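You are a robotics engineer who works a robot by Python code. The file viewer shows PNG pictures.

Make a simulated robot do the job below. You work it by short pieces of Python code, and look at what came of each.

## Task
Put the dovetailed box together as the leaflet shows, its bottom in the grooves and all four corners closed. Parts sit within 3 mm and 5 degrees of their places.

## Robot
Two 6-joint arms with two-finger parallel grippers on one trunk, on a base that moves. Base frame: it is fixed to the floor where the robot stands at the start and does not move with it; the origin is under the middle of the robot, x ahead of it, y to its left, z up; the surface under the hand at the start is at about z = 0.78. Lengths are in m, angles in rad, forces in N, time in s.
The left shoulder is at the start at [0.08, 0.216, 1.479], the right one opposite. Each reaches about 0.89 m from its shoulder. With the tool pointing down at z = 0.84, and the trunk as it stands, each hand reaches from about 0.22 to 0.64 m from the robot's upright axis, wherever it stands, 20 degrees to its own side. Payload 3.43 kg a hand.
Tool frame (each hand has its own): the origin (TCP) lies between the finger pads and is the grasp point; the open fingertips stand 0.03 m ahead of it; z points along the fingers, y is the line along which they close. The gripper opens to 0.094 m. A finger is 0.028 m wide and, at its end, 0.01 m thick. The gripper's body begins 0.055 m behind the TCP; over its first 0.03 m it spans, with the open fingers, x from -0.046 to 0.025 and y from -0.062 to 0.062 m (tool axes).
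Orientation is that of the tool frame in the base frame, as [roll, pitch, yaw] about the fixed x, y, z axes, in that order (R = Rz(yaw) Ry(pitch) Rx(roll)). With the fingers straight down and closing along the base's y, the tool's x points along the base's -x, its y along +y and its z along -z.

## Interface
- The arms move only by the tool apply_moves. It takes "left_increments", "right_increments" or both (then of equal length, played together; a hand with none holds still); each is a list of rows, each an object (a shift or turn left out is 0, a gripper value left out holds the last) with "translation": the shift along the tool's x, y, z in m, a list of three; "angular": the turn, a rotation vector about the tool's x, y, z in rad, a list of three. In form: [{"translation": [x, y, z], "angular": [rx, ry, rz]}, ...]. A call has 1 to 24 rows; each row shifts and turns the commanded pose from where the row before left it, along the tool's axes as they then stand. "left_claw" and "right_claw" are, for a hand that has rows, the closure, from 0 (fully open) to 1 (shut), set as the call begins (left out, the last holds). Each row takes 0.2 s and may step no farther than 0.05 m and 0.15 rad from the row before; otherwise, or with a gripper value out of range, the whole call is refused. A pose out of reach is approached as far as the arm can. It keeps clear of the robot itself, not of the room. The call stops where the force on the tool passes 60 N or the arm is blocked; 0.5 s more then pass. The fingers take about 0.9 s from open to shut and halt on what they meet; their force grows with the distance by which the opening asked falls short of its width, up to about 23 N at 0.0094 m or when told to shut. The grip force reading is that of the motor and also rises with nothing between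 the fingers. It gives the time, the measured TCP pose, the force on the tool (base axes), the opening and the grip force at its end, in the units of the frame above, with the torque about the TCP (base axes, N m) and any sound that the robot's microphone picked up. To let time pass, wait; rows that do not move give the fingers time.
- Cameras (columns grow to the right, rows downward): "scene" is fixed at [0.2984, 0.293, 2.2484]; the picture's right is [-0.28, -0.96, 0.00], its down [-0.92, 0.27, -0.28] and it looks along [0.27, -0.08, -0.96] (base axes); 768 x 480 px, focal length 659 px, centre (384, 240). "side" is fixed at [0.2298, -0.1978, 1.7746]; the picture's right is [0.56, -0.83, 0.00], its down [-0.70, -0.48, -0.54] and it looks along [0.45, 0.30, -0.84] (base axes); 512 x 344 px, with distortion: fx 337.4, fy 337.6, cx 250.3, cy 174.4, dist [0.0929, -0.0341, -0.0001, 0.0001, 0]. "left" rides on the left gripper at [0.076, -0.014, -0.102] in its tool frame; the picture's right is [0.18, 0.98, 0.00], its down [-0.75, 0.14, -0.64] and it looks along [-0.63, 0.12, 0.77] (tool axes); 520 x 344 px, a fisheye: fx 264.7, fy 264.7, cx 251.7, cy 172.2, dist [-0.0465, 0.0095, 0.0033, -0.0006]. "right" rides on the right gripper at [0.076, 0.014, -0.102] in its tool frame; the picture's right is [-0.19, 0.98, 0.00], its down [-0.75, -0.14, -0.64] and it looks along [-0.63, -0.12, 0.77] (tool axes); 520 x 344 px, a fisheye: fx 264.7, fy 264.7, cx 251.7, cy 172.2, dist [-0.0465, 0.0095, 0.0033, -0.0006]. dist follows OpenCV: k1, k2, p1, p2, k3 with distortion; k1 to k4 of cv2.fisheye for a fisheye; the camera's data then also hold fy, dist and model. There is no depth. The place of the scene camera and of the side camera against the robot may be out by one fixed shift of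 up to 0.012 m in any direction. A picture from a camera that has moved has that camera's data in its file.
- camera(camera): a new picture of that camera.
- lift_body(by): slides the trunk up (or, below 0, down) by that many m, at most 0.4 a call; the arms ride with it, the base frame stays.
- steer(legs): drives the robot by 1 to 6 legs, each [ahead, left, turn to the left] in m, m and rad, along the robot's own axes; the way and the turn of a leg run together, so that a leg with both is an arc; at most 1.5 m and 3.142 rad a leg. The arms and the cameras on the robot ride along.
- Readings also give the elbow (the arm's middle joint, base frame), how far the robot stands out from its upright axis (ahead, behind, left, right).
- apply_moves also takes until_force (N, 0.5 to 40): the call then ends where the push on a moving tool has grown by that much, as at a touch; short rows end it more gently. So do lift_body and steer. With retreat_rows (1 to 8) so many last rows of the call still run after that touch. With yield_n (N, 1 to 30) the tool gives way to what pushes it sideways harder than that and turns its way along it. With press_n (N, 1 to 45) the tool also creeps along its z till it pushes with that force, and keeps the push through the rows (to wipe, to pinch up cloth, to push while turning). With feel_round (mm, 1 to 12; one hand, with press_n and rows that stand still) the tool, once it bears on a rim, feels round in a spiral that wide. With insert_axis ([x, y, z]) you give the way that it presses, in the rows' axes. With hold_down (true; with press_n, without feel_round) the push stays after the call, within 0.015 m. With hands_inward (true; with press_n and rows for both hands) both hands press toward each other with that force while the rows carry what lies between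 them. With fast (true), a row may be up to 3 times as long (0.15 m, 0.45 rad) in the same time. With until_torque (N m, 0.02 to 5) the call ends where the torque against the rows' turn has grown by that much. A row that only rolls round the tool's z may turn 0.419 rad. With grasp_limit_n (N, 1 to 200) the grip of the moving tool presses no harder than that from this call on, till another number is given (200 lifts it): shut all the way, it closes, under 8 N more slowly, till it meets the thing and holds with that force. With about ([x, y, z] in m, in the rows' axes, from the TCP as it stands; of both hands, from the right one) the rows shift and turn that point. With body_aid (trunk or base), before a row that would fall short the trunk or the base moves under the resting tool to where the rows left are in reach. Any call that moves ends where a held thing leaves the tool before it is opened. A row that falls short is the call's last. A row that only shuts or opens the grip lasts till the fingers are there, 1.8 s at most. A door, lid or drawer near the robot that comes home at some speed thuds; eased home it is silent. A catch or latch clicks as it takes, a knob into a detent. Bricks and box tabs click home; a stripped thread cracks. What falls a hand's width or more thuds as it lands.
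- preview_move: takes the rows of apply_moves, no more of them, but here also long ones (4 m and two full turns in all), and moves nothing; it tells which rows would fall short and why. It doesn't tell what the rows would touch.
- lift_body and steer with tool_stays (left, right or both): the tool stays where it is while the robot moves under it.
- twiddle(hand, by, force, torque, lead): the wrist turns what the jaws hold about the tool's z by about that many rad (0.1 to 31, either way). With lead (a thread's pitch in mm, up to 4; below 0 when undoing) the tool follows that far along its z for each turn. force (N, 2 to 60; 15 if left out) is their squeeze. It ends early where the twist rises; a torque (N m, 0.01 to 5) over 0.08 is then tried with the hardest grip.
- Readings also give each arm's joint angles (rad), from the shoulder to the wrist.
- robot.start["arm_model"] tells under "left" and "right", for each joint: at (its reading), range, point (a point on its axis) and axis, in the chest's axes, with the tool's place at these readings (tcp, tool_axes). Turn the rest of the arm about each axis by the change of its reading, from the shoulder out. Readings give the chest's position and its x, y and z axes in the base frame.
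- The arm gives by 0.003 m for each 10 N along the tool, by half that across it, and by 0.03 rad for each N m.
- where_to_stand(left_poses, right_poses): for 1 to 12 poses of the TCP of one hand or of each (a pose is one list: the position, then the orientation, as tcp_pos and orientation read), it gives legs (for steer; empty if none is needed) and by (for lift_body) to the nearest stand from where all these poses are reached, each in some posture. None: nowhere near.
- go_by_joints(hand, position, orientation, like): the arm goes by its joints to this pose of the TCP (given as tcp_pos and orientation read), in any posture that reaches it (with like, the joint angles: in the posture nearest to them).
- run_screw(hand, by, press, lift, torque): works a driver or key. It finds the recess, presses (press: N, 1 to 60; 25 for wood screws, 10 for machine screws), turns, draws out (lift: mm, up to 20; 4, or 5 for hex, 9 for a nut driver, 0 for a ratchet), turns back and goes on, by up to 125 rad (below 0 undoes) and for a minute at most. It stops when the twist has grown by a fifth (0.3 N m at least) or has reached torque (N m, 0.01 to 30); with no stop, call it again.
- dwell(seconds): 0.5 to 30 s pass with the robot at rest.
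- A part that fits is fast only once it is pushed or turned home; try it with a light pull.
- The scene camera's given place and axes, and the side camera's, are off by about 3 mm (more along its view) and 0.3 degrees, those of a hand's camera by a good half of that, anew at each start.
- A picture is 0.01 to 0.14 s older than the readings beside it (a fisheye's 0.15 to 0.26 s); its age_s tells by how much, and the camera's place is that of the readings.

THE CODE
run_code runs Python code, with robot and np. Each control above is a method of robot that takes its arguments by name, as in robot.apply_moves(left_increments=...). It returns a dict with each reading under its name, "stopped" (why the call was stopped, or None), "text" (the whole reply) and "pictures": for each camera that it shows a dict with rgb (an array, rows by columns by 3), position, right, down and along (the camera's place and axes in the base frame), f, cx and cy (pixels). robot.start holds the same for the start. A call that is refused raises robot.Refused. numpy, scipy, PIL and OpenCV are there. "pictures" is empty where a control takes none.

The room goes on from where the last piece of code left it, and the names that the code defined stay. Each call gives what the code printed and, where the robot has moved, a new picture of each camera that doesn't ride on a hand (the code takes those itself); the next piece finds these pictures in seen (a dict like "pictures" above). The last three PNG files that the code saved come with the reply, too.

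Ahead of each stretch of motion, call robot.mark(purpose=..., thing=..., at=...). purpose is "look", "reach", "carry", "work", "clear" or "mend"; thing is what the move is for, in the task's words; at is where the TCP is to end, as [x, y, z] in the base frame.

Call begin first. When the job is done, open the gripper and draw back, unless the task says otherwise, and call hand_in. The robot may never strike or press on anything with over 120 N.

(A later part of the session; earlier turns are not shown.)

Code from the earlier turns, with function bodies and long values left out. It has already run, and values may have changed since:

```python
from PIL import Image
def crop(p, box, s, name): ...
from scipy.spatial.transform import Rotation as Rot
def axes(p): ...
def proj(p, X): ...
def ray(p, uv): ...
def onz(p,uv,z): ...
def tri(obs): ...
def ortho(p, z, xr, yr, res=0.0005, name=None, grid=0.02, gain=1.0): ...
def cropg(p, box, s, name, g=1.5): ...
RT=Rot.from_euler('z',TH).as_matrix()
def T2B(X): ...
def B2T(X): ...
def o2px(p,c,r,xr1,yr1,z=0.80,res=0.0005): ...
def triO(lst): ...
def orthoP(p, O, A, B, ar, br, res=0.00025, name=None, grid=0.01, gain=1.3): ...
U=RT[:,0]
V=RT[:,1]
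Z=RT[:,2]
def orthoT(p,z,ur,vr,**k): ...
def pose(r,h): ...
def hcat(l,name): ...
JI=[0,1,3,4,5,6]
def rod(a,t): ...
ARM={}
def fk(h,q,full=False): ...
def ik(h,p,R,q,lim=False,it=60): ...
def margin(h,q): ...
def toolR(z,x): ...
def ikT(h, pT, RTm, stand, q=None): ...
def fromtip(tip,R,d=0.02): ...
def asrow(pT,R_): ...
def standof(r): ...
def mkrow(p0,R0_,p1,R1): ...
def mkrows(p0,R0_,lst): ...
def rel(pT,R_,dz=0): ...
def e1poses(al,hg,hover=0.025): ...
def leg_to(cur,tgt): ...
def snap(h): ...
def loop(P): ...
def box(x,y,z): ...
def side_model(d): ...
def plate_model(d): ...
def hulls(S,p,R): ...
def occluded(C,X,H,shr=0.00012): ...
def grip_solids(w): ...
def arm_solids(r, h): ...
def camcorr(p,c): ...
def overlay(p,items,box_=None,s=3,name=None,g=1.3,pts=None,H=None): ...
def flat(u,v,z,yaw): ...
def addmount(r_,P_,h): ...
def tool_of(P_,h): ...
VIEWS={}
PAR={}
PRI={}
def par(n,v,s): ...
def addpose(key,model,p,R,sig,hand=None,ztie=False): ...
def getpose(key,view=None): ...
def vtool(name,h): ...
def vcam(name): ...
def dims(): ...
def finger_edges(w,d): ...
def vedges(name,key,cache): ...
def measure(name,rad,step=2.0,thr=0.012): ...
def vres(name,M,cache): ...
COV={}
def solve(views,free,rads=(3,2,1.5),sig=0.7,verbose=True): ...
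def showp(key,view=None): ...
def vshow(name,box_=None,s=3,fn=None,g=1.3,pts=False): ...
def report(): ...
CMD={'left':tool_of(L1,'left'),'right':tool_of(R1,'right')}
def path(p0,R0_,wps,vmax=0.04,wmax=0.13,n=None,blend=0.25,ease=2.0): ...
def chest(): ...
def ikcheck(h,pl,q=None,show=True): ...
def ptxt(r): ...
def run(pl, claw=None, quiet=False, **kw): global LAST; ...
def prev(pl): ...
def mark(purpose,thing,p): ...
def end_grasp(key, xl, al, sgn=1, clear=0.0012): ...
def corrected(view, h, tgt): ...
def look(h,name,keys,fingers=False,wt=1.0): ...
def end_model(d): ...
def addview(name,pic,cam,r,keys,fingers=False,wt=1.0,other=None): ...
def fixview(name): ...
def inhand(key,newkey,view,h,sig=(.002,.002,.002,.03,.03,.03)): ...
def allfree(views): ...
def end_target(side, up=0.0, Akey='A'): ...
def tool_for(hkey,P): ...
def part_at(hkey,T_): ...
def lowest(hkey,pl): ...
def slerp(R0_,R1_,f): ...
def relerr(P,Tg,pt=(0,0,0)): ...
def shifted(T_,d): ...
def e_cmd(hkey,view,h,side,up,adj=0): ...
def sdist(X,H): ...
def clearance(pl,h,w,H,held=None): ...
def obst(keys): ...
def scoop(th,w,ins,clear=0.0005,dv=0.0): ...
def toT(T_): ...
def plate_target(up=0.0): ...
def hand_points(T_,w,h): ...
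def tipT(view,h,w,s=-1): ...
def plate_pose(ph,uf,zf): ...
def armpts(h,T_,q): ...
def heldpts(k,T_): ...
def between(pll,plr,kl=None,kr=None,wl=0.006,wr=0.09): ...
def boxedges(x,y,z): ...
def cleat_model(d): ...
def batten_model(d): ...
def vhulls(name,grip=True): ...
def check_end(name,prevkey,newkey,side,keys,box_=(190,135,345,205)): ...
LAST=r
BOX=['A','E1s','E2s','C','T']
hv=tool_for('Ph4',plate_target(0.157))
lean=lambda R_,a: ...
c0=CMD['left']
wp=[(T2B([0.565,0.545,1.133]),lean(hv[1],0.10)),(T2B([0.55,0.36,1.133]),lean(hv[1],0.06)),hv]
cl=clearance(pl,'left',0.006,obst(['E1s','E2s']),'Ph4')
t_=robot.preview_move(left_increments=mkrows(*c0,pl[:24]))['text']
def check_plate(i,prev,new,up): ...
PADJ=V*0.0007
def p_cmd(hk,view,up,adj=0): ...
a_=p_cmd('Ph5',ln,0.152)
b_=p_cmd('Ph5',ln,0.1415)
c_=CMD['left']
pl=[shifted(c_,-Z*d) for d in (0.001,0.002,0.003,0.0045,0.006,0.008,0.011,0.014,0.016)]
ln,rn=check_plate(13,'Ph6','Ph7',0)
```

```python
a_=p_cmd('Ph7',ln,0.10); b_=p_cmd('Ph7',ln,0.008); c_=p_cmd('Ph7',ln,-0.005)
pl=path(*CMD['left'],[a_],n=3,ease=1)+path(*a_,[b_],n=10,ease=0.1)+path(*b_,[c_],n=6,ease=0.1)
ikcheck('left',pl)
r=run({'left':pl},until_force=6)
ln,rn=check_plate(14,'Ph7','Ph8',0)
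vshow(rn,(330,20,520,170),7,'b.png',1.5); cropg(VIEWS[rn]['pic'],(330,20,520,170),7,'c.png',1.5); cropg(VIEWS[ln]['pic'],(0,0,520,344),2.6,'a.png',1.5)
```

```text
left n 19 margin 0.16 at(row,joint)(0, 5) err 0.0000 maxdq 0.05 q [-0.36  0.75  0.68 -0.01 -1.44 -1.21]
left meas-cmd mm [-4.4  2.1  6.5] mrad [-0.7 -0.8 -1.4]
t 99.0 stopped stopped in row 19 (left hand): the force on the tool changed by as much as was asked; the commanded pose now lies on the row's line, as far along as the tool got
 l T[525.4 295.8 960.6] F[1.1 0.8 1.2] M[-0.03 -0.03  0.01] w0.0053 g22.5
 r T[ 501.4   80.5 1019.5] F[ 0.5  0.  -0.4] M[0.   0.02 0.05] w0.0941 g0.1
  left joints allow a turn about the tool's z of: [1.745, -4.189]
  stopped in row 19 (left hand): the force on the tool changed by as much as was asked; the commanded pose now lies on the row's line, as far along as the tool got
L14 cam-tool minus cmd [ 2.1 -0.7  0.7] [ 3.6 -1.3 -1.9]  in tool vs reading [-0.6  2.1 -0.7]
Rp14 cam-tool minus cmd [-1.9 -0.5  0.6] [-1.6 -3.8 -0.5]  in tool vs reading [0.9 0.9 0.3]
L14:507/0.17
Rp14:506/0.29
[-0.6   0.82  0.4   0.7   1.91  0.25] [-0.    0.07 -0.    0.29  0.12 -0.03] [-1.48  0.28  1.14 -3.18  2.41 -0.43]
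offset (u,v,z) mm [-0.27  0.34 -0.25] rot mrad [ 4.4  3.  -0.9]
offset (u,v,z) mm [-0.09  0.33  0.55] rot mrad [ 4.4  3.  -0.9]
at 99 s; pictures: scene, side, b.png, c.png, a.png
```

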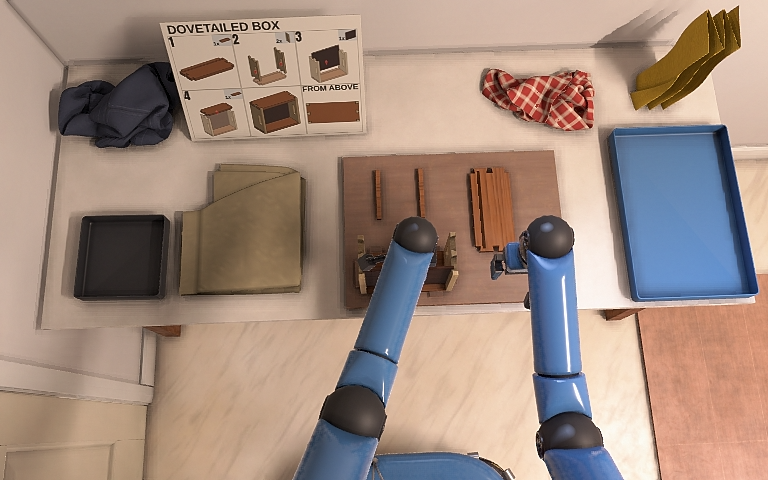

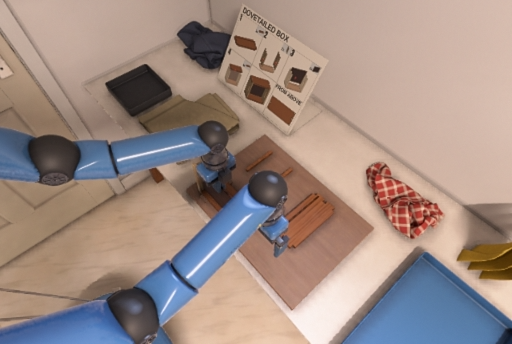

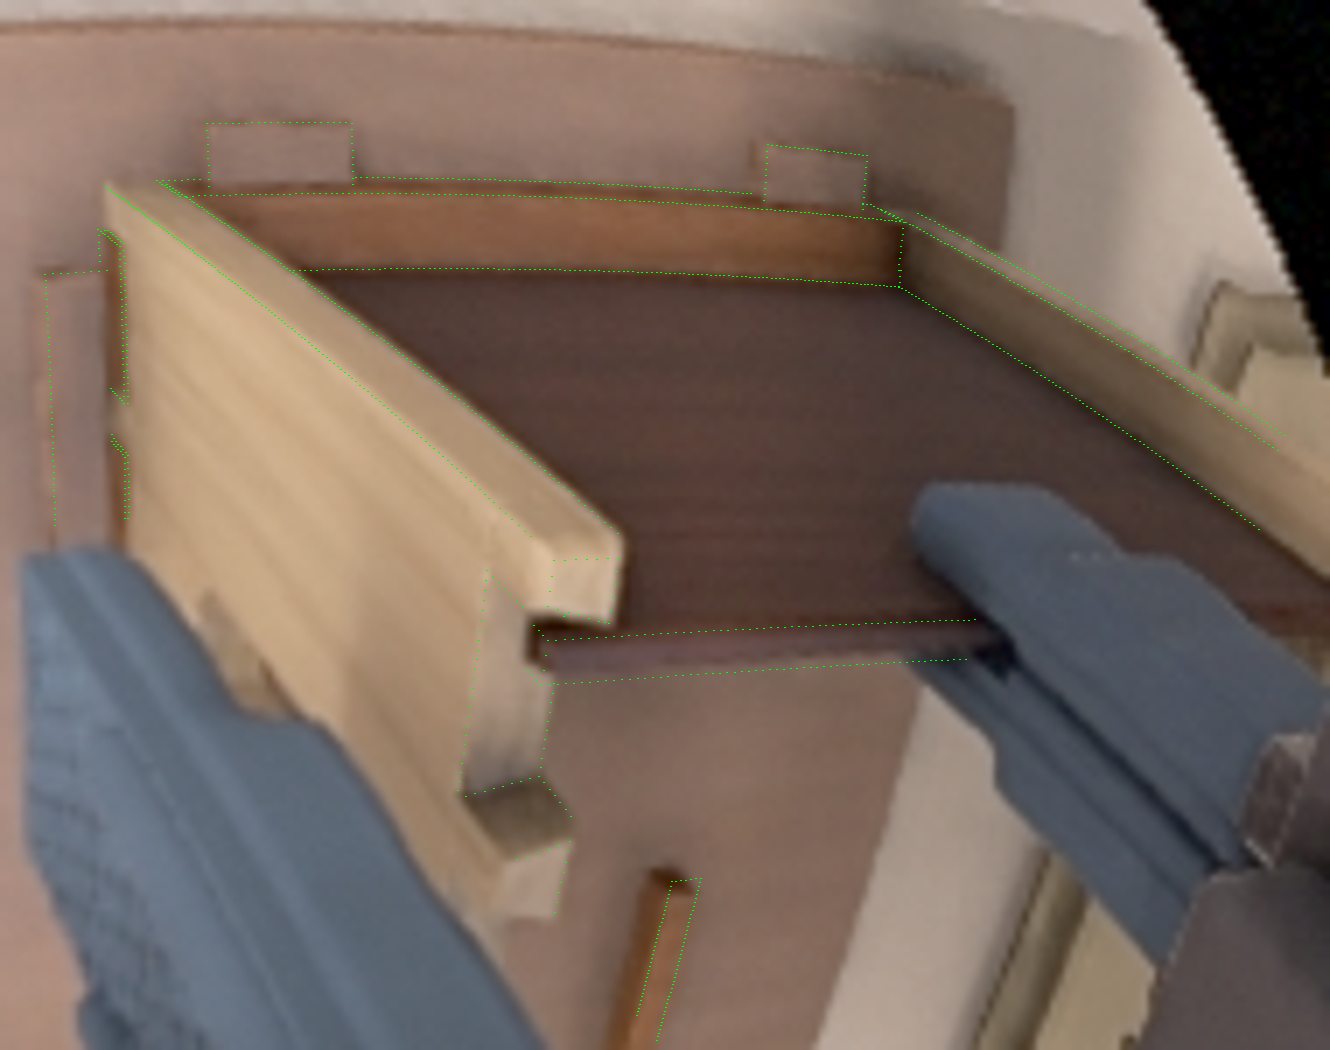

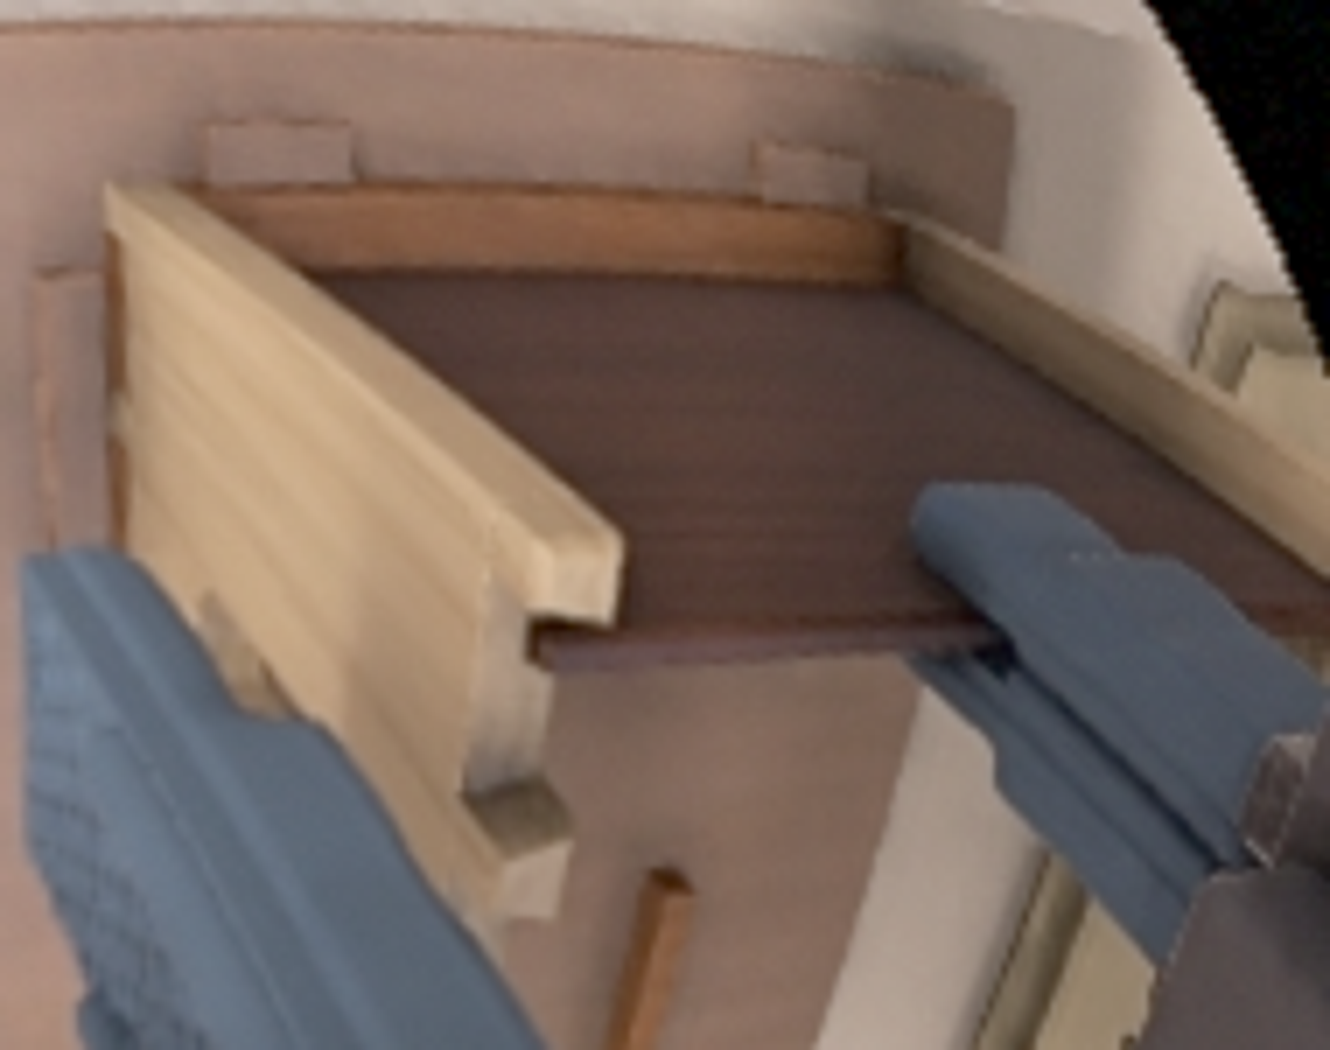

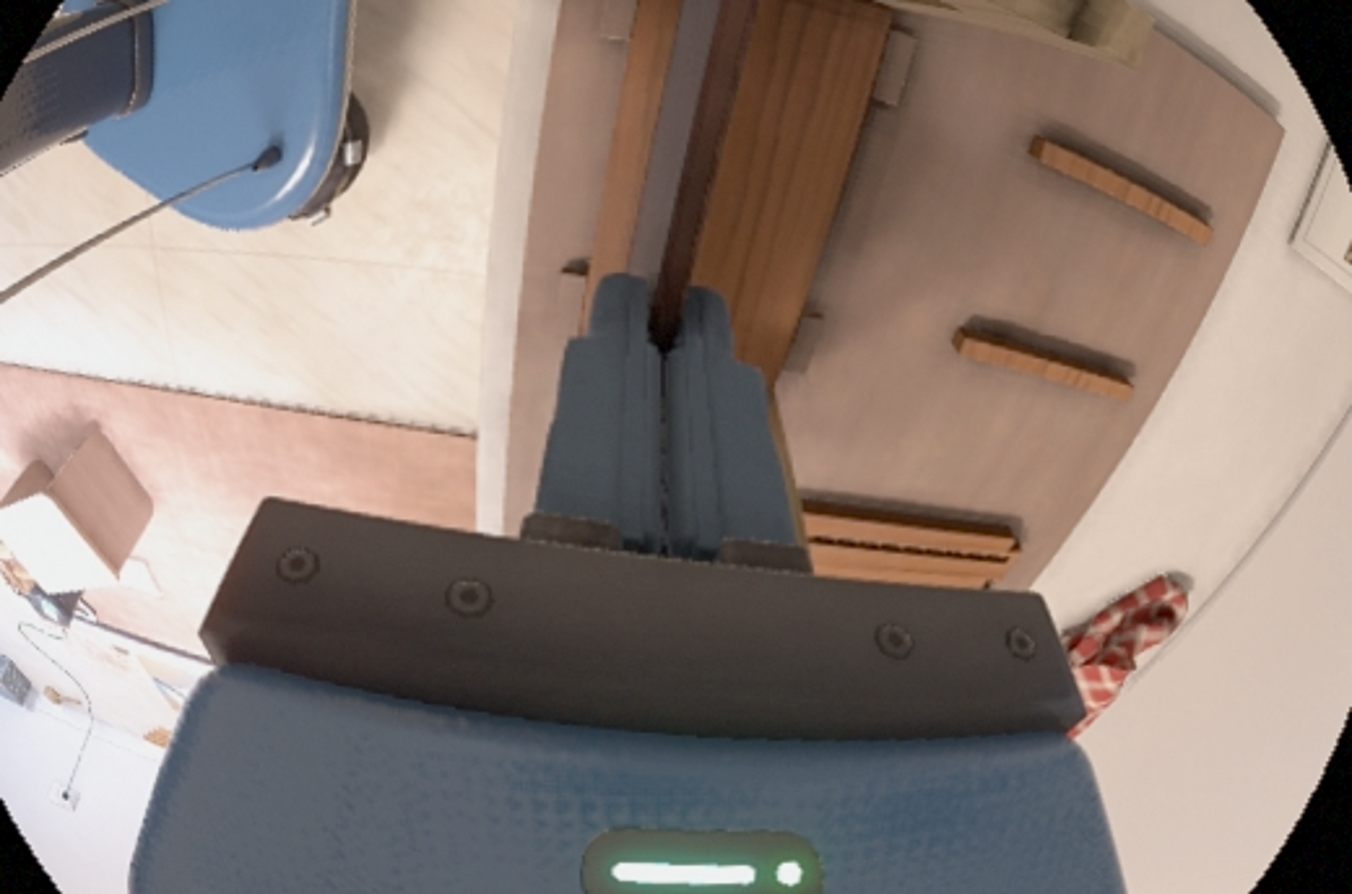

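```python
XR,XL=0.022,-0.018
def B_right(P):  # right tool on the groove face
    p,R=P; return p+R[:,0]*XR+R[:,2]*(0.03-0.0105), np.c_[R[:,0],np.cross(-R[:,2],R[:,0]),-R[:,2]]
def B_left(P,back=0.0):
    p,R=P; return p+R[:,0]*XL+R[:,2]*(0.005-0.03-back), R.copy()
def handover(u,v,z,yaw,tilt=0.0):
    zt=np.array([-np.sin(yaw)*np.cos(tilt),-np.cos(yaw)*np.cos(tilt),-np.sin(tilt)]); return T2B([u,v,z]),RT@toolR(zt,[0,0,1])
stand=(0.10,0.283,0,1.478); res=[]
for u in (0.50,0.54,0.58):
  for v in (0.10,0.14):
    for z in (1.06,1.10):
      for yaw in (0,0.2,0.35):
        P_=handover(u,v,z,yaw); ms=[]
        for h,T_,q0 in (('right',B_right(P_),[0.3,0.1,1.5,1.3,-1.5,-1.4]),('left',B_left(P_),[-0.3,0.1,1.5,1.3,-1.5,-1.4]),('left',B_left(P_,0.12),[-0.3,0.1,1.5,1.3,-1.5,-1.4])):
            q,e=ikT(h,*toT(T_),stand,q=np.array(q0)); m=margin(h,q); m[2]-=0.4; ms.append(m.min() if e<1e-3 else -1)
            if (u,v,z,yaw)==(0.54,0.1,1.06,0.2): print(h,np.round(q,2))
        res.append((min(ms),u,v,z,yaw,np.round(ms,2)))
for x in sorted(res,key=lambda x:-x[0])[:10]: print(x[1:])
print([x for x in res if x[1:5]==(0.54,0.1,1.06,0.2)])
def B_target(up=0.0):
    p,R=getpose('A'); return p+R[:,2]*(0.136+up),np.c_[-R[:,0],R[:,1],-R[:,2]]
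for up in (0,0.02,0.04):
    q,e=ikT('left',*toT(B_left(B_target(up))),stand,q=np.array([-0.5,0.1,1.7,0,-1.8,-1.1])); print(up,np.round(q,2),margin('left',q).min())
q,e=ikT('right',*toT(B_right(getpose('B'))),stand); print(np.round(q,2),e)
```

```text
right [ 0.54  0.03  1.54  1.57 -1.91  1.58]
left [-0.4   0.28  1.09  1.61 -1.37  1.37]
left [-0.13  0.26  1.13  1.56 -1.64  1.38]
(0.58, 0.14, 1.1, 0.2, array([0.25, 0.53, 0.27]))
(0.58, 0.14, 1.06, 0.2, array([0.24, 0.52, 0.27]))
(0.54, 0.1, 1.1, 0.35, array([0.23, 0.48, 0.23]))
(0.58, 0.1, 1.1, 0.35, array([0.28, 0.44, 0.23]))
(0.54, 0.1, 1.06, 0.35, array([0.22, 0.46, 0.24]))
(0.54, 0.14, 1.1, 0.2, array([0.2 , 0.55, 0.27]))
(0.54, 0.14, 1.06, 0.2, array([0.2 , 0.55, 0.28]))
(0.54, 0.14, 1.06, 0.35, array([0.33, 0.4 , 0.16]))
(0.5, 0.14, 1.06, 0.35, array([0.27, 0.43, 0.16]))
(0.5, 0.1, 1.1, 0.35, array([0.16, 0.52, 0.24]))
[(np.float64(0.10081664819277214), 0.54, 0.1, 1.06, 0.2, array([0.1 , 0.64, 0.37]))]
0 [-0.53  0.22  1.59  0.   -1.82 -1.05] 0.19051910930468674
0.02 [-0.53  0.23  1.64  0.   -1.88 -1.05] 0.13046800693387173
0.04 [-0.53  0.25  1.69  0.   -1.94 -1.05] 0.07106843095369086
[-0.05  0.5   0.71  0.   -1.21  0.05] 9.522227774393626e-07
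at 99 s; pictures: none, as the robot has not moved
```

```python
import inspect
np.set_printoptions(suppress=True,linewidth=160)
for h in ('left','right'):
    p,R=toT(CMD[h]); print(h,np.round(p,4),'x',np.round(R[:,0],3),'y',np.round(R[:,1],3),'z',np.round(R[:,2],3),'q',np.round(np.array(LAST[h+'_joint angles'])[JI],2))
    print(' lo',np.round(ARM[h]['lo'],2),'hi',np.round(ARM[h]['hi'],2))
for nm,T_ in [('Btarget',B_target()),('B_left(target)',B_left(B_target())),('B',getpose('B')),('B_right',B_right(getpose('B'))),('hand',handover(0.58,0.14,1.08,0.2)),('A',getpose('A'))]:
    p,R=toT(T_); print(nm,np.round(p,4),'x',np.round(R[:,0],3),'y',np.round(R[:,1],3),'z',np.round(R[:,2],3))
print(LAST['text'])
Image.fromarray(seen['scene']['rgb']).save('a.png') if 'scene' in seen else None
print(seen.keys())
```

```text
left [0.5254 0.2958 0.9606] x [0.004 1.    0.011] y [ 1.    -0.004 -0.004] z [-0.004  0.011 -1.   ] q [-0.36  0.72  0.76 -0.01 -1.49 -1.21]
 lo [-1.87 -1.15  0.03 -2.86 -2.01 -3.  ] hi [1.87 2.16 2.57 2.86 2.01 3.  ]
right [0.5025 0.0819 1.0187] x [-1.    -0.008  0.003] y [-0.008  1.    -0.001] z [-0.003 -0.001 -1.   ] q [-0.03  0.48  1.36 -0.   -1.84  0.02]
 lo [-1.87 -1.15  0.03 -2.86 -2.01 -3.  ] hi [1.87 2.16 2.57 2.86 2.01 3.  ]
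Btarget [0.5537 0.2968 0.9445] x [0.006 1.    0.   ] y [ 1.    -0.006  0.   ] z [ 0.  0. -1.]
B_left(target) [0.5536 0.2788 0.9695] x [0.006 1.    0.   ] y [ 1.    -0.006  0.   ] z [ 0.  0. -1.]
B [0.6926 0.0903 0.8085] x [-1.     0.006  0.   ] y [-0.006 -1.     0.   ] z [0. 0. 1.]
B_right [0.6706 0.0904 0.828 ] x [-1.     0.006  0.   ] y [0.006 1.    0.   ] z [ 0.  0. -1.]
hand [0.58 0.14 1.08] x [0. 0. 1.] y [-0.98   0.199  0.   ] z [-0.199 -0.98   0.   ]
A [0.5537 0.2968 0.8085] x [-0.006 -1.     0.   ] y [ 1.    -0.006  0.   ] z [0. 0. 1.]
t: 99.0
left_tcp_pos: [0.5811, 0.1609, 0.9606]
left_orientation: [-3.138, -0.011, 1.324]
left_force: [1.3, 0.5, 1.2]
left_moment: [-0.04, -0.02, 0.01]
left_width: 0.0053
left_grasp_force: 22.5
left_joint angles: [-0.363, 0.721, 0.0, 0.763, -0.01, -1.491, -1.213]
left_elbow: [0.3251, 0.3362, 1.2307]
right_tcp_pos: [0.5061, -0.0423, 1.0195]
right_orientation: [-3.14, 0.002, 2.905]
right_force: [0.5, -0.1, -0.4]
right_moment: [0.01, 0.02, 0.05]
right_width: 0.0941
right_grasp_force: 0.1
right_joint angles: [-0.028, 0.483, 0.0, 1.358, -0.002, -1.84, 0.021]
right_elbow: [0.1981, 0.025, 1.1775]
left joints allow a turn about the tool's z of: [1.745, -4.189]
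trunk travel left (down, up): [-0.81, 0.03]
robot x, y, heading: [-0.0254, 0.2939, -0.248]
stands out: [0.672, 0.335, 0.367, 0.378]
chest position: [-0.025, 0.298, 1.4787]
chest axes: [[0.9704, -0.2415, -0.0003], [0.2415, 0.9704, 0.0], [0.0003, -0.0001, 1.0]]
stopped in row 19 (left hand): the force on the tool changed by as much as was asked; the commanded pose now lies on the row's line, as far along as the tool got
dict_keys(['scene', 'side'])
at 99 s; pictures: a.png
```

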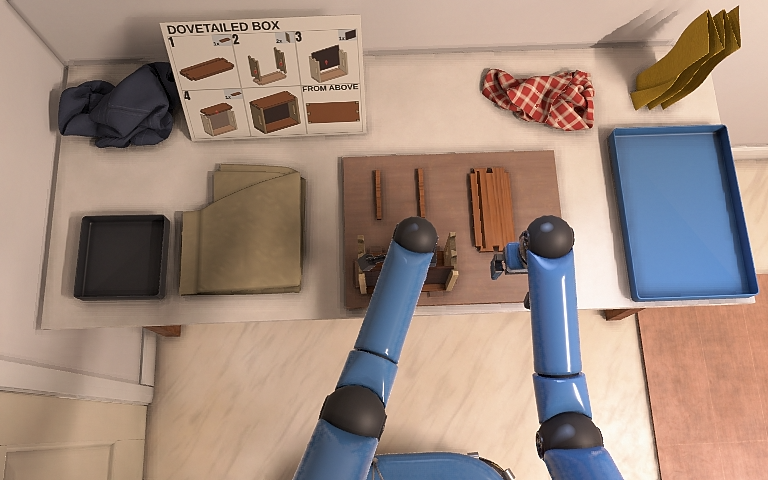

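```python
def handover(u,v,z,yaw,tilt=0.0,sg=1):
    zt=np.array([-np.sin(yaw)*np.cos(tilt),-np.cos(yaw)*np.cos(tilt),-np.sin(tilt)]); return T2B([u,v,z]),RT@toolR(zt,[0,0,sg])
def track(h,T0,T1,stand,q,n=20):
    worst=9; me=0; tr=0; wj=None
    for s in np.linspace(0,1,n):
        T_=slerp(T0,T1,s); q2,e=ikT(h,*toT(T_),stand,q); tr+=np.abs(q2-q) if s>0 else 0; q=q2; m=margin(h,q)
        if m.min()<worst: worst=m.min(); wj=m.argmin()+1
        me=max(me,e)
    return q,worst,wj,me,tr
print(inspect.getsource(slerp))
stand=(0.10,0.283,0,1.478)
qlt,e=ikT('left',*toT(B_left(B_target(0.03))),stand,np.array(LAST['left_joint angles'])[JI]); print(qlt,e)
qrp,e=ikT('right',*toT(B_right(getpose('B'))),stand,np.array(LAST['right_joint angles'])[JI]); print(qrp,e)
for sg in (1,-1):
  for (u,v,z,yaw) in [(0.58,0.14,1.08,0.2),(0.58,0.10,1.10,0.35),(0.6,0.15,1.12,0.0),(0.62,0.2,1.12,0.0),(0.62,0.12,1.12,-0.2)]:
    for tilt in (0,0.3):
        Hh=handover(u,v,z,yaw,tilt,sg)
        a=track('left',B_left(B_target(0.03)),B_left(Hh),stand,qlt.copy()); b=track('right',B_right(getpose('B')),B_right(Hh),stand,qrp.copy())
        print(sg,(u,v,z,yaw,tilt),'L',np.round(a[0],2),'m%.2f j%d e%.3f tr%.1f'%(a[1],a[2],a[3],a[4].sum()),'| R',np.round(b[0],2),'m%.2f j%d e%.3f tr%.1f'%(b[1],b[2],b[3],b[4].sum()))
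```

```text
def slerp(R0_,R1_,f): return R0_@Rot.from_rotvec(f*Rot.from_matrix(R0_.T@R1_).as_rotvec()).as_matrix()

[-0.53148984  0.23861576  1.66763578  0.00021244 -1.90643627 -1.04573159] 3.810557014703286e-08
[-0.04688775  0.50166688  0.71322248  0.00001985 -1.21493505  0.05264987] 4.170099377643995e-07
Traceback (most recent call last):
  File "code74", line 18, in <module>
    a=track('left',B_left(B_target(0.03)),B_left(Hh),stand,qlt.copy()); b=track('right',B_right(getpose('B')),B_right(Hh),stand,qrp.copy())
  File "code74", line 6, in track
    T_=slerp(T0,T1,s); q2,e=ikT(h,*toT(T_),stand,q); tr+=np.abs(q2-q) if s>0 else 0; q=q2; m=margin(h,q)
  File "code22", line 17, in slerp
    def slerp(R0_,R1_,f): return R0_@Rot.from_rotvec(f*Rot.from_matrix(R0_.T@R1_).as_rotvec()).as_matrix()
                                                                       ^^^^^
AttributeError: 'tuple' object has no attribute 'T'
at 99 s; pictures: none, as the robot has not moved
```

```python
def plerp(T0,T1,s): return T0[0]+(T1[0]-T0[0])*s,slerp(T0[1],T1[1],s)
def track(h,Ts,stand,q,n=16):
    worst=9; me=0; tr=np.zeros(6); wj=None; first=True
    for T0,T1 in zip(Ts[:-1],Ts[1:]):
      for s in np.linspace(0,1,n):
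        T_=plerp(T0,T1,s); q2,e=ikT(h,*toT(T_),stand,q)
        if not first: tr+=np.abs(q2-q)
        first=False; q=q2; m=margin(h,q)
        if m.min()<worst: worst=m.min(); wj=m.argmin()+1
        me=max(me,e)
    return q,worst,wj,me,tr
for sg in (1,-1):
  for (u,v,z,yaw) in [(0.58,0.14,1.08,0.2),(0.58,0.10,1.10,0.35),(0.6,0.15,1.12,0.0),(0.62,0.2,1.12,0.0),(0.62,0.12,1.12,-0.2)]:
    for tilt in (0,0.3):
        Hh=handover(u,v,z,yaw,tilt,sg)
        a=track('left',[B_left(B_target(0.03)),B_left(Hh)],stand,qlt.copy()); b=track('right',[B_right(getpose('B')),B_right(Hh)],stand,qrp.copy())
        print(sg,(u,v,z,yaw,tilt),'L',np.round(a[0],2),'m%.2f j%d e%.3f tr%.1f'%(a[1],a[2],a[3],a[4].sum()),'| R',np.round(b[0],2),'m%.2f j%d e%.3f tr%.1f'%(b[1],b[2],b[3],b[4].sum()))
```

```text
1 (0.58, 0.14, 1.08, 0.2, 0) L [-0.29  0.35  1.06  1.59 -1.48  1.41] m-0.12 j5 e0.000 tr8.1 | R [ 0.39  0.08  1.55  1.58 -1.76  1.63] m0.04 j5 e0.000 tr5.8
1 (0.58, 0.14, 1.08, 0.2, 0.3) L [-0.3   0.31  1.33  1.26 -1.5   1.67] m-0.11 j5 e0.000 tr6.9 | R [ 0.38  0.11  1.3   1.84 -1.79  1.47] m-0.00 j5 e0.000 tr5.9
1 (0.58, 0.1, 1.1, 0.35, 0) L [-0.36  0.51  0.87  1.57 -1.56  1.38] m-0.13 j5 e0.013 tr8.9 | R [ 0.5   0.03  1.67  1.59 -1.72  1.7 ] m0.05 j5 e0.000 tr6.2
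1 (0.58, 0.1, 1.1, 0.35, 0.3) L [-0.37  0.46  1.17  1.27 -1.57  1.63] m-0.12 j5 e0.000 tr6.9 | R [ 0.49  0.05  1.44  1.86 -1.73  1.53] m0.01 j5 e0.000 tr6.2
1 (0.6, 0.15, 1.12, 0.0, 0) L [-0.27  0.23  1.36  1.57 -1.3  -4.7 ] m-1.69 j6 e0.000 tr9.8 | R [ 0.33  0.25  1.46  1.62 -1.89  1.71] m-0.06 j5 e0.000 tr5.8
1 (0.6, 0.15, 1.12, 0.0, 0.3) L [-0.29  0.23  1.57  1.21 -1.37 -4.4 ] m-1.40 j6 e0.000 tr8.0 | R [ 0.32  0.26  1.23  1.86 -1.9   1.59] m-0.10 j5 e0.000 tr6.2
1 (0.62, 0.2, 1.12, 0.0, 0) L [-0.15  0.26  1.32  1.57 -1.42 -4.71] m-1.70 j6 e0.000 tr9.9 | R [ 0.21  0.26  1.44  1.6  -1.77  1.7 ] m0.01 j5 e0.000 tr5.6
1 (0.62, 0.2, 1.12, 0.0, 0.3) L [-0.17  0.26  1.53  1.24 -1.48 -4.45] m-1.45 j6 e0.000 tr8.2 | R [ 0.2   0.28  1.2   1.86 -1.79  1.54] m-0.02 j5 e0.000 tr6.2
1 (0.62, 0.12, 1.12, -0.2, 0) L [-0.37  0.19  1.41  1.55 -1.   -4.68] m-1.67 j6 e0.000 tr9.7 | R [ 0.33  0.46  1.14  1.59 -2.1   1.6 ] m-0.17 j5 e0.000 tr5.5
1 (0.62, 0.12, 1.12, -0.2, 0.3) L [-0.38  0.2   1.61  1.09 -1.12 -4.27] m-1.27 j6 e0.000 tr7.6 | R [ 0.33  0.51  0.84  1.79 -2.13  1.5 ] m-0.20 j5 e0.018 tr6.7
-1 (0.58, 0.14, 1.08, 0.2, 0) L [-0.29  0.32  1.22  1.57 -1.48 -1.61] m0.10 j5 e0.000 tr3.5 | R [ 0.39  0.1   1.39  1.55 -1.76 -1.65] m0.24 j5 e0.000 tr5.8
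-1 (0.58, 0.14, 1.08, 0.2, 0.3) L [-0.32  0.32  1.43  1.25 -1.51 -1.36] m0.10 j5 e0.000 tr2.6 | R [ 0.35  0.15  1.11  1.82 -1.8  -1.83] m0.21 j5 e0.000 tr6.6
-1 (0.58, 0.1, 1.1, 0.35, 0) L [-0.36  0.47  1.04  1.57 -1.56 -1.63] m0.10 j5 e0.000 tr3.6 | R [ 0.5   0.04  1.52  1.57 -1.72 -1.58] m0.28 j5 e0.000 tr5.9
-1 (0.58, 0.1, 1.1, 0.35, 0.3) L [-0.39  0.46  1.28  1.27 -1.58 -1.4 ] m0.10 j5 e0.000 tr2.8 | R [ 0.46  0.08  1.26  1.84 -1.74 -1.76] m0.27 j5 e0.000 tr6.7
-1 (0.6, 0.15, 1.12, 0.0, 0) L [-0.27  0.23  1.48  1.53 -1.3  -1.43] m0.10 j5 e0.000 tr3.3 | R [ 0.33  0.25  1.31  1.57 -1.9  -1.58] m0.11 j5 e0.000 tr5.8
-1 (0.6, 0.15, 1.12, 0.0, 0.3) L [-0.31  0.26  1.64  1.18 -1.39 -1.16] m0.10 j5 e0.000 tr2.3 | R [ 0.29  0.29  1.06  1.81 -1.91 -1.71] m0.10 j5 e0.000 tr6.4
-1 (0.62, 0.2, 1.12, 0.0, 0) L [-0.15  0.25  1.44  1.55 -1.42 -1.45] m0.10 j5 e0.000 tr3.3 | R [ 0.21  0.27  1.29  1.57 -1.78 -1.58] m0.23 j5 e0.000 tr5.6
-1 (0.62, 0.2, 1.12, 0.0, 0.3) L [-0.19  0.28  1.61  1.23 -1.49 -1.21] m0.10 j5 e0.000 tr2.4 | R [ 0.17  0.31  1.01  1.83 -1.8  -1.76] m0.21 j5 e0.000 tr6.4
-1 (0.62, 0.12, 1.12, -0.2, 0) L [-0.37  0.19  1.53  1.48 -1.01 -1.4 ] m0.10 j5 e0.000 tr3.5 | R [ 0.33  0.49  0.95  1.5  -2.1  -1.72] m-0.09 j5 e0.000 tr6.2
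-1 (0.62, 0.12, 1.12, -0.2, 0.3) L [-0.4   0.23  1.68  1.04 -1.15 -1.02] m0.10 j5 e0.000 tr2.4 | R [ 0.3   0.58  0.57  1.67 -2.14 -1.88] m-0.14 j5 e0.000 tr7.1
at 99 s; pictures: none, as the robot has not moved
```

```python
ql0=np.array(LAST['left_joint angles'])[JI]; qr0=np.array(LAST['right_joint angles'])[JI]
for su in (0.06,0.075,0.09):
    stand=(su,0.283,0,1.478)
    qlt,e1_=ikT('left',*toT(B_left(B_target(0.04))),stand,ql0.copy()); qrp,e2_=ikT('right',*toT(B_right(getpose('B'))),stand,qr0.copy())
    print('su',su,np.round(qlt,2),round(e1_,4),np.round(qrp,2),round(e2_,4))
    for (u,v,z,yaw,tilt) in [(0.56,0.14,1.08,0.2,0),(0.58,0.14,1.08,0.2,0),(0.58,0.14,1.08,0.2,0.2),(0.58,0.12,1.06,0.25,0.1),(0.60,0.12,1.06,0.25,0.1)]:
        Hh=handover(u,v,z,yaw,tilt,-1)
        a=track('left',[B_left(B_target(0.04)),B_left(Hh),B_left(Hh,0.1)],stand,qlt.copy()); b=track('right',[B_right(getpose('B')),B_right(Hh),shifted(B_right(Hh),Hh[1][:,2]*0.08)],stand,qrp.copy())
        print('  ',(u,v,z,yaw,tilt),'L',np.round(a[0],2),'m%.2f j%d e%.3f tr%.1f'%(a[1],a[2],a[3],a[4].sum()),'| R',np.round(b[0],2),'m%.2f j%d e%.3f tr%.1f'%(b[1],b[2],b[3],b[4].sum()))
```

```text
su 0.06 [-0.49  0.34  1.55  0.   -1.89 -1.09] 0.0 [-0.04  0.9   0.    0.   -0.83  0.05] 0.0096
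   (0.56, 0.14, 1.08, 0.2, 0) L [-0.07  0.39  1.11  1.56 -1.7  -1.64] m0.11 j5 e0.000 tr3.9 | R [ 0.56 12.78  1.24  1.53 10.64 -1.7 ] m-10.82 j2 e1.552 tr31.1
   (0.58, 0.14, 1.08, 0.2, 0) L [-0.07  0.47  0.99  1.56 -1.7  -1.69] m0.11 j5 e0.000 tr4.1 | R [ 0.54 19.12  1.16 -1.62 14.47 -4.86] m-17.03 j2 e1.502 tr48.6
   (0.58, 0.14, 1.08, 0.2, 0.2) L [-0.09  0.43  1.25  1.38 -1.7  -1.48] m0.11 j5 e0.000 tr3.4 | R [ 0.51 12.91  0.85  1.65 10.63 -1.9 ] m-10.81 j2 e1.492 tr31.8
   (0.58, 0.12, 1.06, 0.25, 0.1) L [-0.12  0.52  0.94  1.46 -1.69 -1.7 ] m0.11 j5 e0.000 tr4.0 | R [ 0.58  6.6   0.92  1.56  4.37 -1.89] m-4.64 j2 e0.073 tr19.3
   (0.6, 0.12, 1.06, 0.25, 0.1) L [-0.11  0.61  0.78  1.45 -1.69 -1.76] m0.11 j5 e0.000 tr4.3 | R [ 0.55  6.67  0.82  1.56  4.39 -1.93] m-4.67 j2 e0.010 tr19.4
su 0.075 [-0.5   0.3   1.61  0.   -1.91 -1.07] 0.0 [-0.04  0.68  0.37  0.   -1.06  0.05] 0.0
   (0.56, 0.14, 1.08, 0.2, 0) L [-0.07  0.34  1.18  1.57 -1.7  -1.62] m0.10 j5 e0.000 tr3.9 | R [ 0.58  0.18  1.29  1.53 -1.95 -1.68] m0.06 j5 e0.000 tr6.9
   (0.58, 0.14, 1.08, 0.2, 0) L [-0.07  0.41  1.08  1.56 -1.7  -1.65] m0.10 j5 e0.000 tr4.0 | R [ 0.55  0.23  1.22  1.53 -1.92 -1.7 ] m0.09 j5 e0.000 tr6.9
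   (0.58, 0.14, 1.08, 0.2, 0.2) L [-0.09  0.39  1.32  1.39 -1.7  -1.46] m0.10 j5 e0.000 tr3.4 | R [ 0.53  0.29  0.93  1.65 -1.95 -1.87] m0.06 j5 e0.000 tr7.6
   (0.58, 0.12, 1.06, 0.25, 0.1) L [-0.12  0.47  1.03  1.46 -1.69 -1.66] m0.10 j5 e0.000 tr4.0 | R [ 0.6   0.27  0.99  1.56 -1.93 -1.86] m0.08 j5 e0.000 tr7.4
   (0.6, 0.12, 1.06, 0.25, 0.1) L [-0.12  0.54  0.9   1.45 -1.69 -1.71] m0.10 j5 e0.000 tr4.2 | R [ 0.57  0.33  0.9   1.56 -1.91 -1.89] m0.10 j5 e0.000 tr7.4
su 0.09 [-0.52  0.27  1.66  0.   -1.93 -1.06] 0.0 [-0.05  0.56  0.61  0.   -1.17  0.05] 0.0
   (0.56, 0.14, 1.08, 0.2, 0) L [-0.08  0.29  1.25  1.57 -1.69 -1.59] m0.08 j5 e0.000 tr3.9 | R [ 0.6   0.14  1.34  1.53 -1.97 -1.67] m0.04 j5 e0.000 tr6.6
   (0.58, 0.14, 1.08, 0.2, 0) L [-0.07  0.36  1.16  1.56 -1.7  -1.62] m0.08 j5 e0.000 tr4.0 | R [ 0.57  0.19  1.27  1.53 -1.94 -1.69] m0.07 j5 e0.000 tr6.5
   (0.58, 0.14, 1.08, 0.2, 0.2) L [-0.09  0.34  1.39  1.39 -1.7  -1.43] m0.08 j5 e0.000 tr3.4 | R [ 0.55  0.25  1.    1.66 -1.96 -1.85] m0.04 j5 e0.000 tr7.2
   (0.58, 0.12, 1.06, 0.25, 0.1) L [-0.13  0.41  1.12  1.47 -1.69 -1.62] m0.08 j5 e0.000 tr4.0 | R [ 0.62  0.23  1.05  1.56 -1.95 -1.84] m0.06 j5 e0.000 tr7.1
   (0.6, 0.12, 1.06, 0.25, 0.1) L [-0.12  0.48  1.    1.46 -1.69 -1.67] m0.08 j5 e0.000 tr4.2 | R [ 0.59  0.29  0.97  1.56 -1.93 -1.87] m0.08 j5 e0.000 tr7.1
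at 99 s; pictures: none, as the robot has not moved
```

```python
addpose('Ps','P',*shifted(plate_target(0),PADJ),[1e-5]*6)
BOXP=BOX+['Ps']
HO=handover(0.58,0.14,1.095,0.2,0,-1)
DRV=0.19
c0=CMD['left']; upw=shifted(c0,Z*0.055); wait=shifted(B_left(HO,0.10),-U*DRV)
pl=[c0]*3+path(*c0,[upw,wait],vmax=0.035,wmax=0.13)
ikcheck('left',pl); print(clearance(pl,'left',0.094,obst(['A','E1s','E2s'])))
print(between(pl,[CMD['right']],wl=0.094))
prev({'left':pl})
for T_ in pl[::2]: print(np.round(B2T(T_[0]),3),np.round(RT.T@T_[1][:,2],2))
```

```text
left n 19 margin 0.26 at(row,joint)(9, 5) err 0.0000 maxdq 0.13 q [-0.07  0.34  1.23  1.57 -1.7  -1.57]
[63 63 63 67 72 69 63 64 73 70 79 81 86 80 73 76 72 68 67]
[106 106 106 106 105 109 113 118 119 112 105  98  93  90  86  84  85  83  82]
every row is in reach
[0.525 0.296 0.961] [-0.    0.01 -1.  ]
[0.525 0.296 0.961] [-0.    0.01 -1.  ]
[0.525 0.296 0.994] [-0.    0.01 -1.  ]
[0.513 0.292 1.027] [-0.02 -0.17 -0.99]
[0.495 0.287 1.042] [-0.05 -0.41 -0.91]
[0.477 0.281 1.058] [-0.09 -0.62 -0.78]
[0.459 0.276 1.074] [-0.12 -0.79 -0.59]
[0.442 0.271 1.089] [-0.16 -0.91 -0.37]
[0.424 0.265 1.105] [-0.19 -0.97 -0.13]
[0.415 0.263 1.113] [-0.2  -0.98  0.  ]
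at 99 s; pictures: scene, side
```

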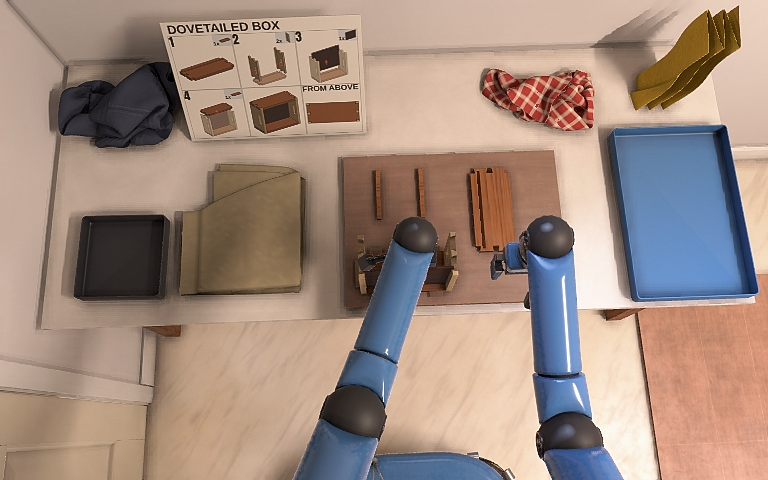

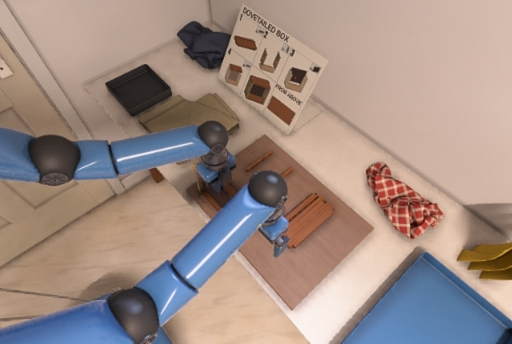

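```python
mark('clear','bottom of the box',wait[0])
r=run({'left':pl},claw={'left':0.0})
```

```text
left meas-cmd mm [ 0.3 -1.7 -1.2] mrad [-1.8 -3.3  3.4]
t 104.2 stopped None
 l T[ 415.1  260.9 1111.8] F[ 0.8 -0.1  0. ] M[-0.01 -0.    0.02] w0.0939 g0.1
 r T[ 501.3   80.5 1019.6] F[-0.1  0.3 -0.1] M[0.03 0.02 0.  ] w0.0941 g0.0
  left joints allow a turn about the tool's z of: [1.396, -4.538]
at 104 s; pictures: scene, side
```

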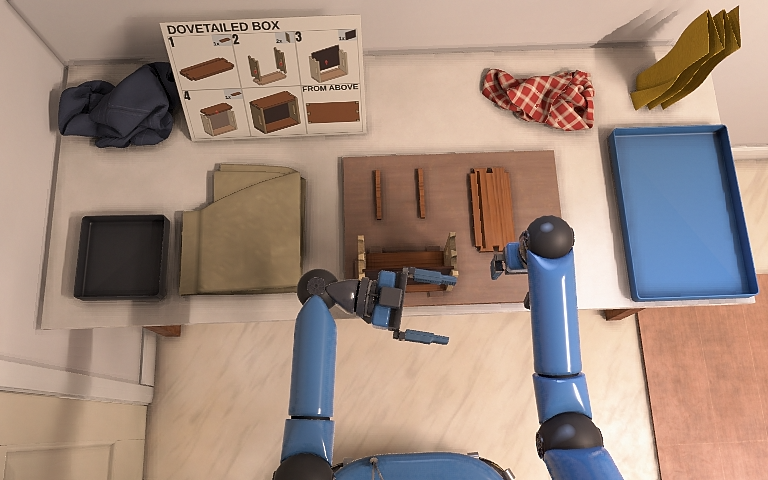

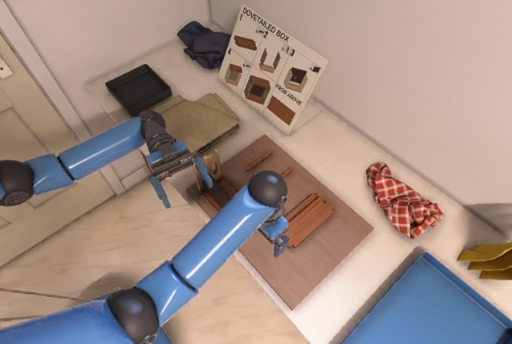

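```python
mark('reach','second long side',CMD['right'][0]+U*DRV)
r=robot.steer(legs=[[DRV,0,0]]); LAST=r; ptxt(r)
for h in ('left','right'): CMD[h]=pose(r,h)
c,Rc=chest(); print(B2T(c),Rot.from_matrix(RT.T@Rc).as_rotvec())
R28=look('right','R28',BOXP+['B'],True); PRI['v_R28'][1][:]=[.002]*3+[.003]*3
solve(['R28'],['v_R28'],rads=(5,4,3,2,1.5)); print(np.round(PAR['v_R28']*1000,2))
vshow('R28',None,2,'a.png')
```

```text
t 107.2 stopped None
 l T[ 606.5  261.2 1112.5] F[-0.   0.1 -0.4] M[ 0.02 -0.01 -0.01] w0.0939 g0.1
 r T[ 692.1   80.7 1019.7] F[0.9 0.1 0.2] M[-0.01  0.02  0.  ] w0.0941 g0.0
[0.09550472 0.28303106 1.4787    ] [ 0.00001347  0.00111994 -0.00131075]
R28 cam-tool minus cmd [-1.6 -0.8 -1.9] [1.2 1.9 1. ]  in tool vs reading [ 1.6 -0.7  1.9]
R28:434/0.12
[ 0.3   0.95 -0.96 -0.94 -0.06 -1.25]
at 107 s; pictures: scene, side, a.png
```

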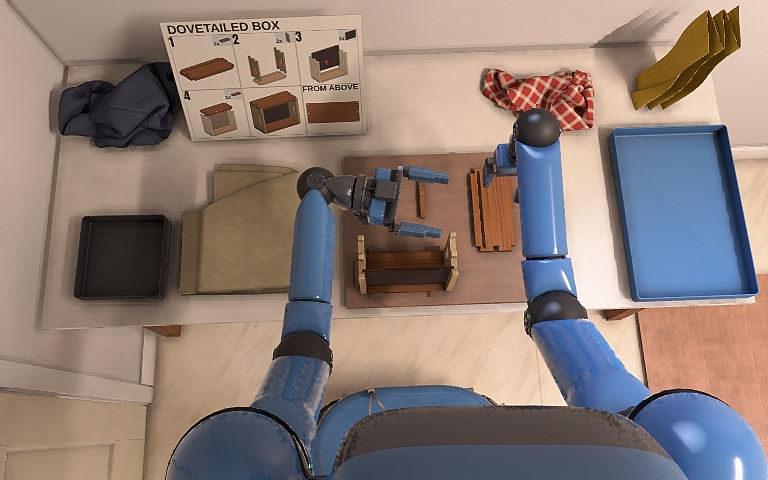

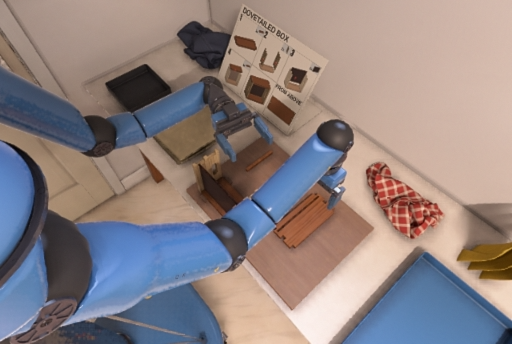

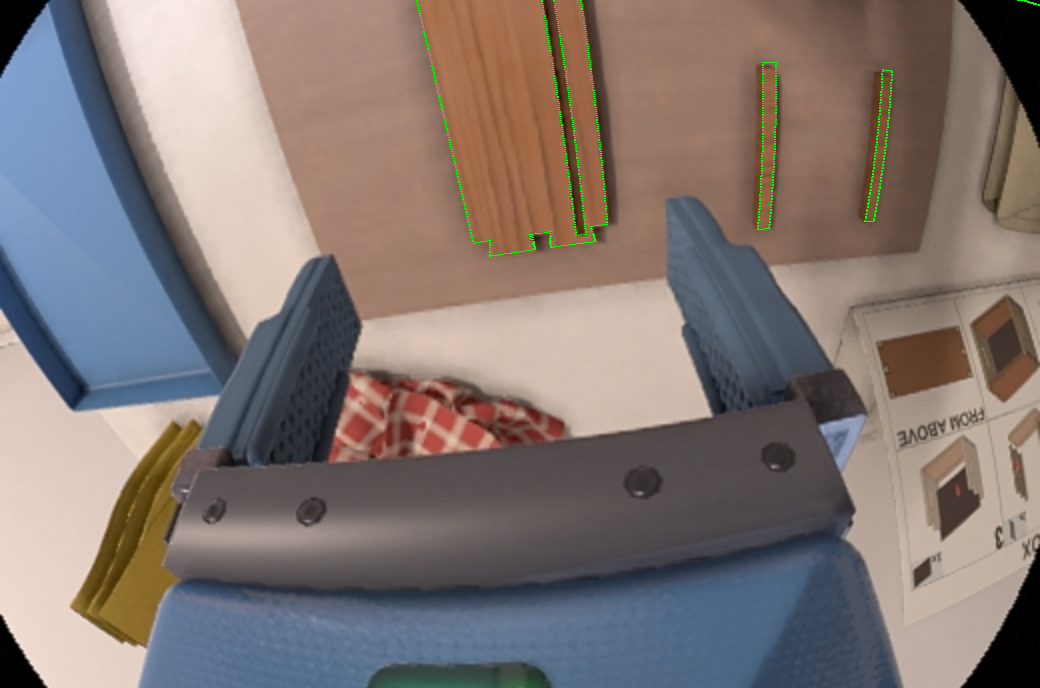

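```python
gB=B_right(getpose('B'))
preB=corrected('R28','right',shifted(gB,Z*0.022))
pl=path(*CMD['right'],[preB],vmax=0.04)
ikcheck('right',pl); print(clearance(pl,'right',0.094,obst(BOXP))); print(between([CMD['left']],pl,wl=0.094,wr=0.094))
mark('reach','second long side',gB[0])
r=run({'right':pl},claw={'right':0.0})
R29=look('right','R29',BOXP+['B'],True); PRI['v_R29'][1][:]=[.002]*3+[.003]*3
solve(['R29'],['v_R29'],rads=(5,4,3,2,1.5)); print(np.round(PAR['v_R29']*1000,2),np.round(COV['v_R29']*1000,2))
relerr(vtool('R29','right'),gB)
vshow('R29',None,2,'a.png'); print(B2T(chest()[0]))
```

```text
right n 7 margin 0.19 at(row,joint)(0, 5) err 0.0000 maxdq 0.12 q [-0.05  0.48  0.82 -0.   -1.3   0.05]
[80 77 63 62 60 58 58]
[80 88 87 81 79 81 83]
right meas-cmd mm [-0.7  1.  -0.5] mrad [-0.   3.9  4.5]
t 109.0 stopped None
 l T[ 604.   261.3 1113.6] F[-0.3  0.7  0.9] M[ 0.03  0.03 -0.04] w0.0939 g0.0
 r T[671.   90.9 849.4] F[-0.4 -0.4  0.3] M[0.02 0.   0.  ] w0.0941 g0.1
  right joints allow a turn about the tool's z of: [2.967, -2.967]
R29 cam-tool minus cmd [-3.8  0.3 -2.4] [-0.5  5.3  6. ]  in tool vs reading [ 3.1 -0.8  1.9]
R29:595/0.17
[-0.22  0.39 -0.98  0.45  1.05  0.84] [0.13 0.1  0.25 1.53 2.11 0.93]
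offset (u,v,z) mm [-0.91  0.45 21.47] rot mrad [-2.3  4.7  2.7]
[0.09373341 0.28269572 1.4802    ]
at 109 s; pictures: scene, side, a.png
```

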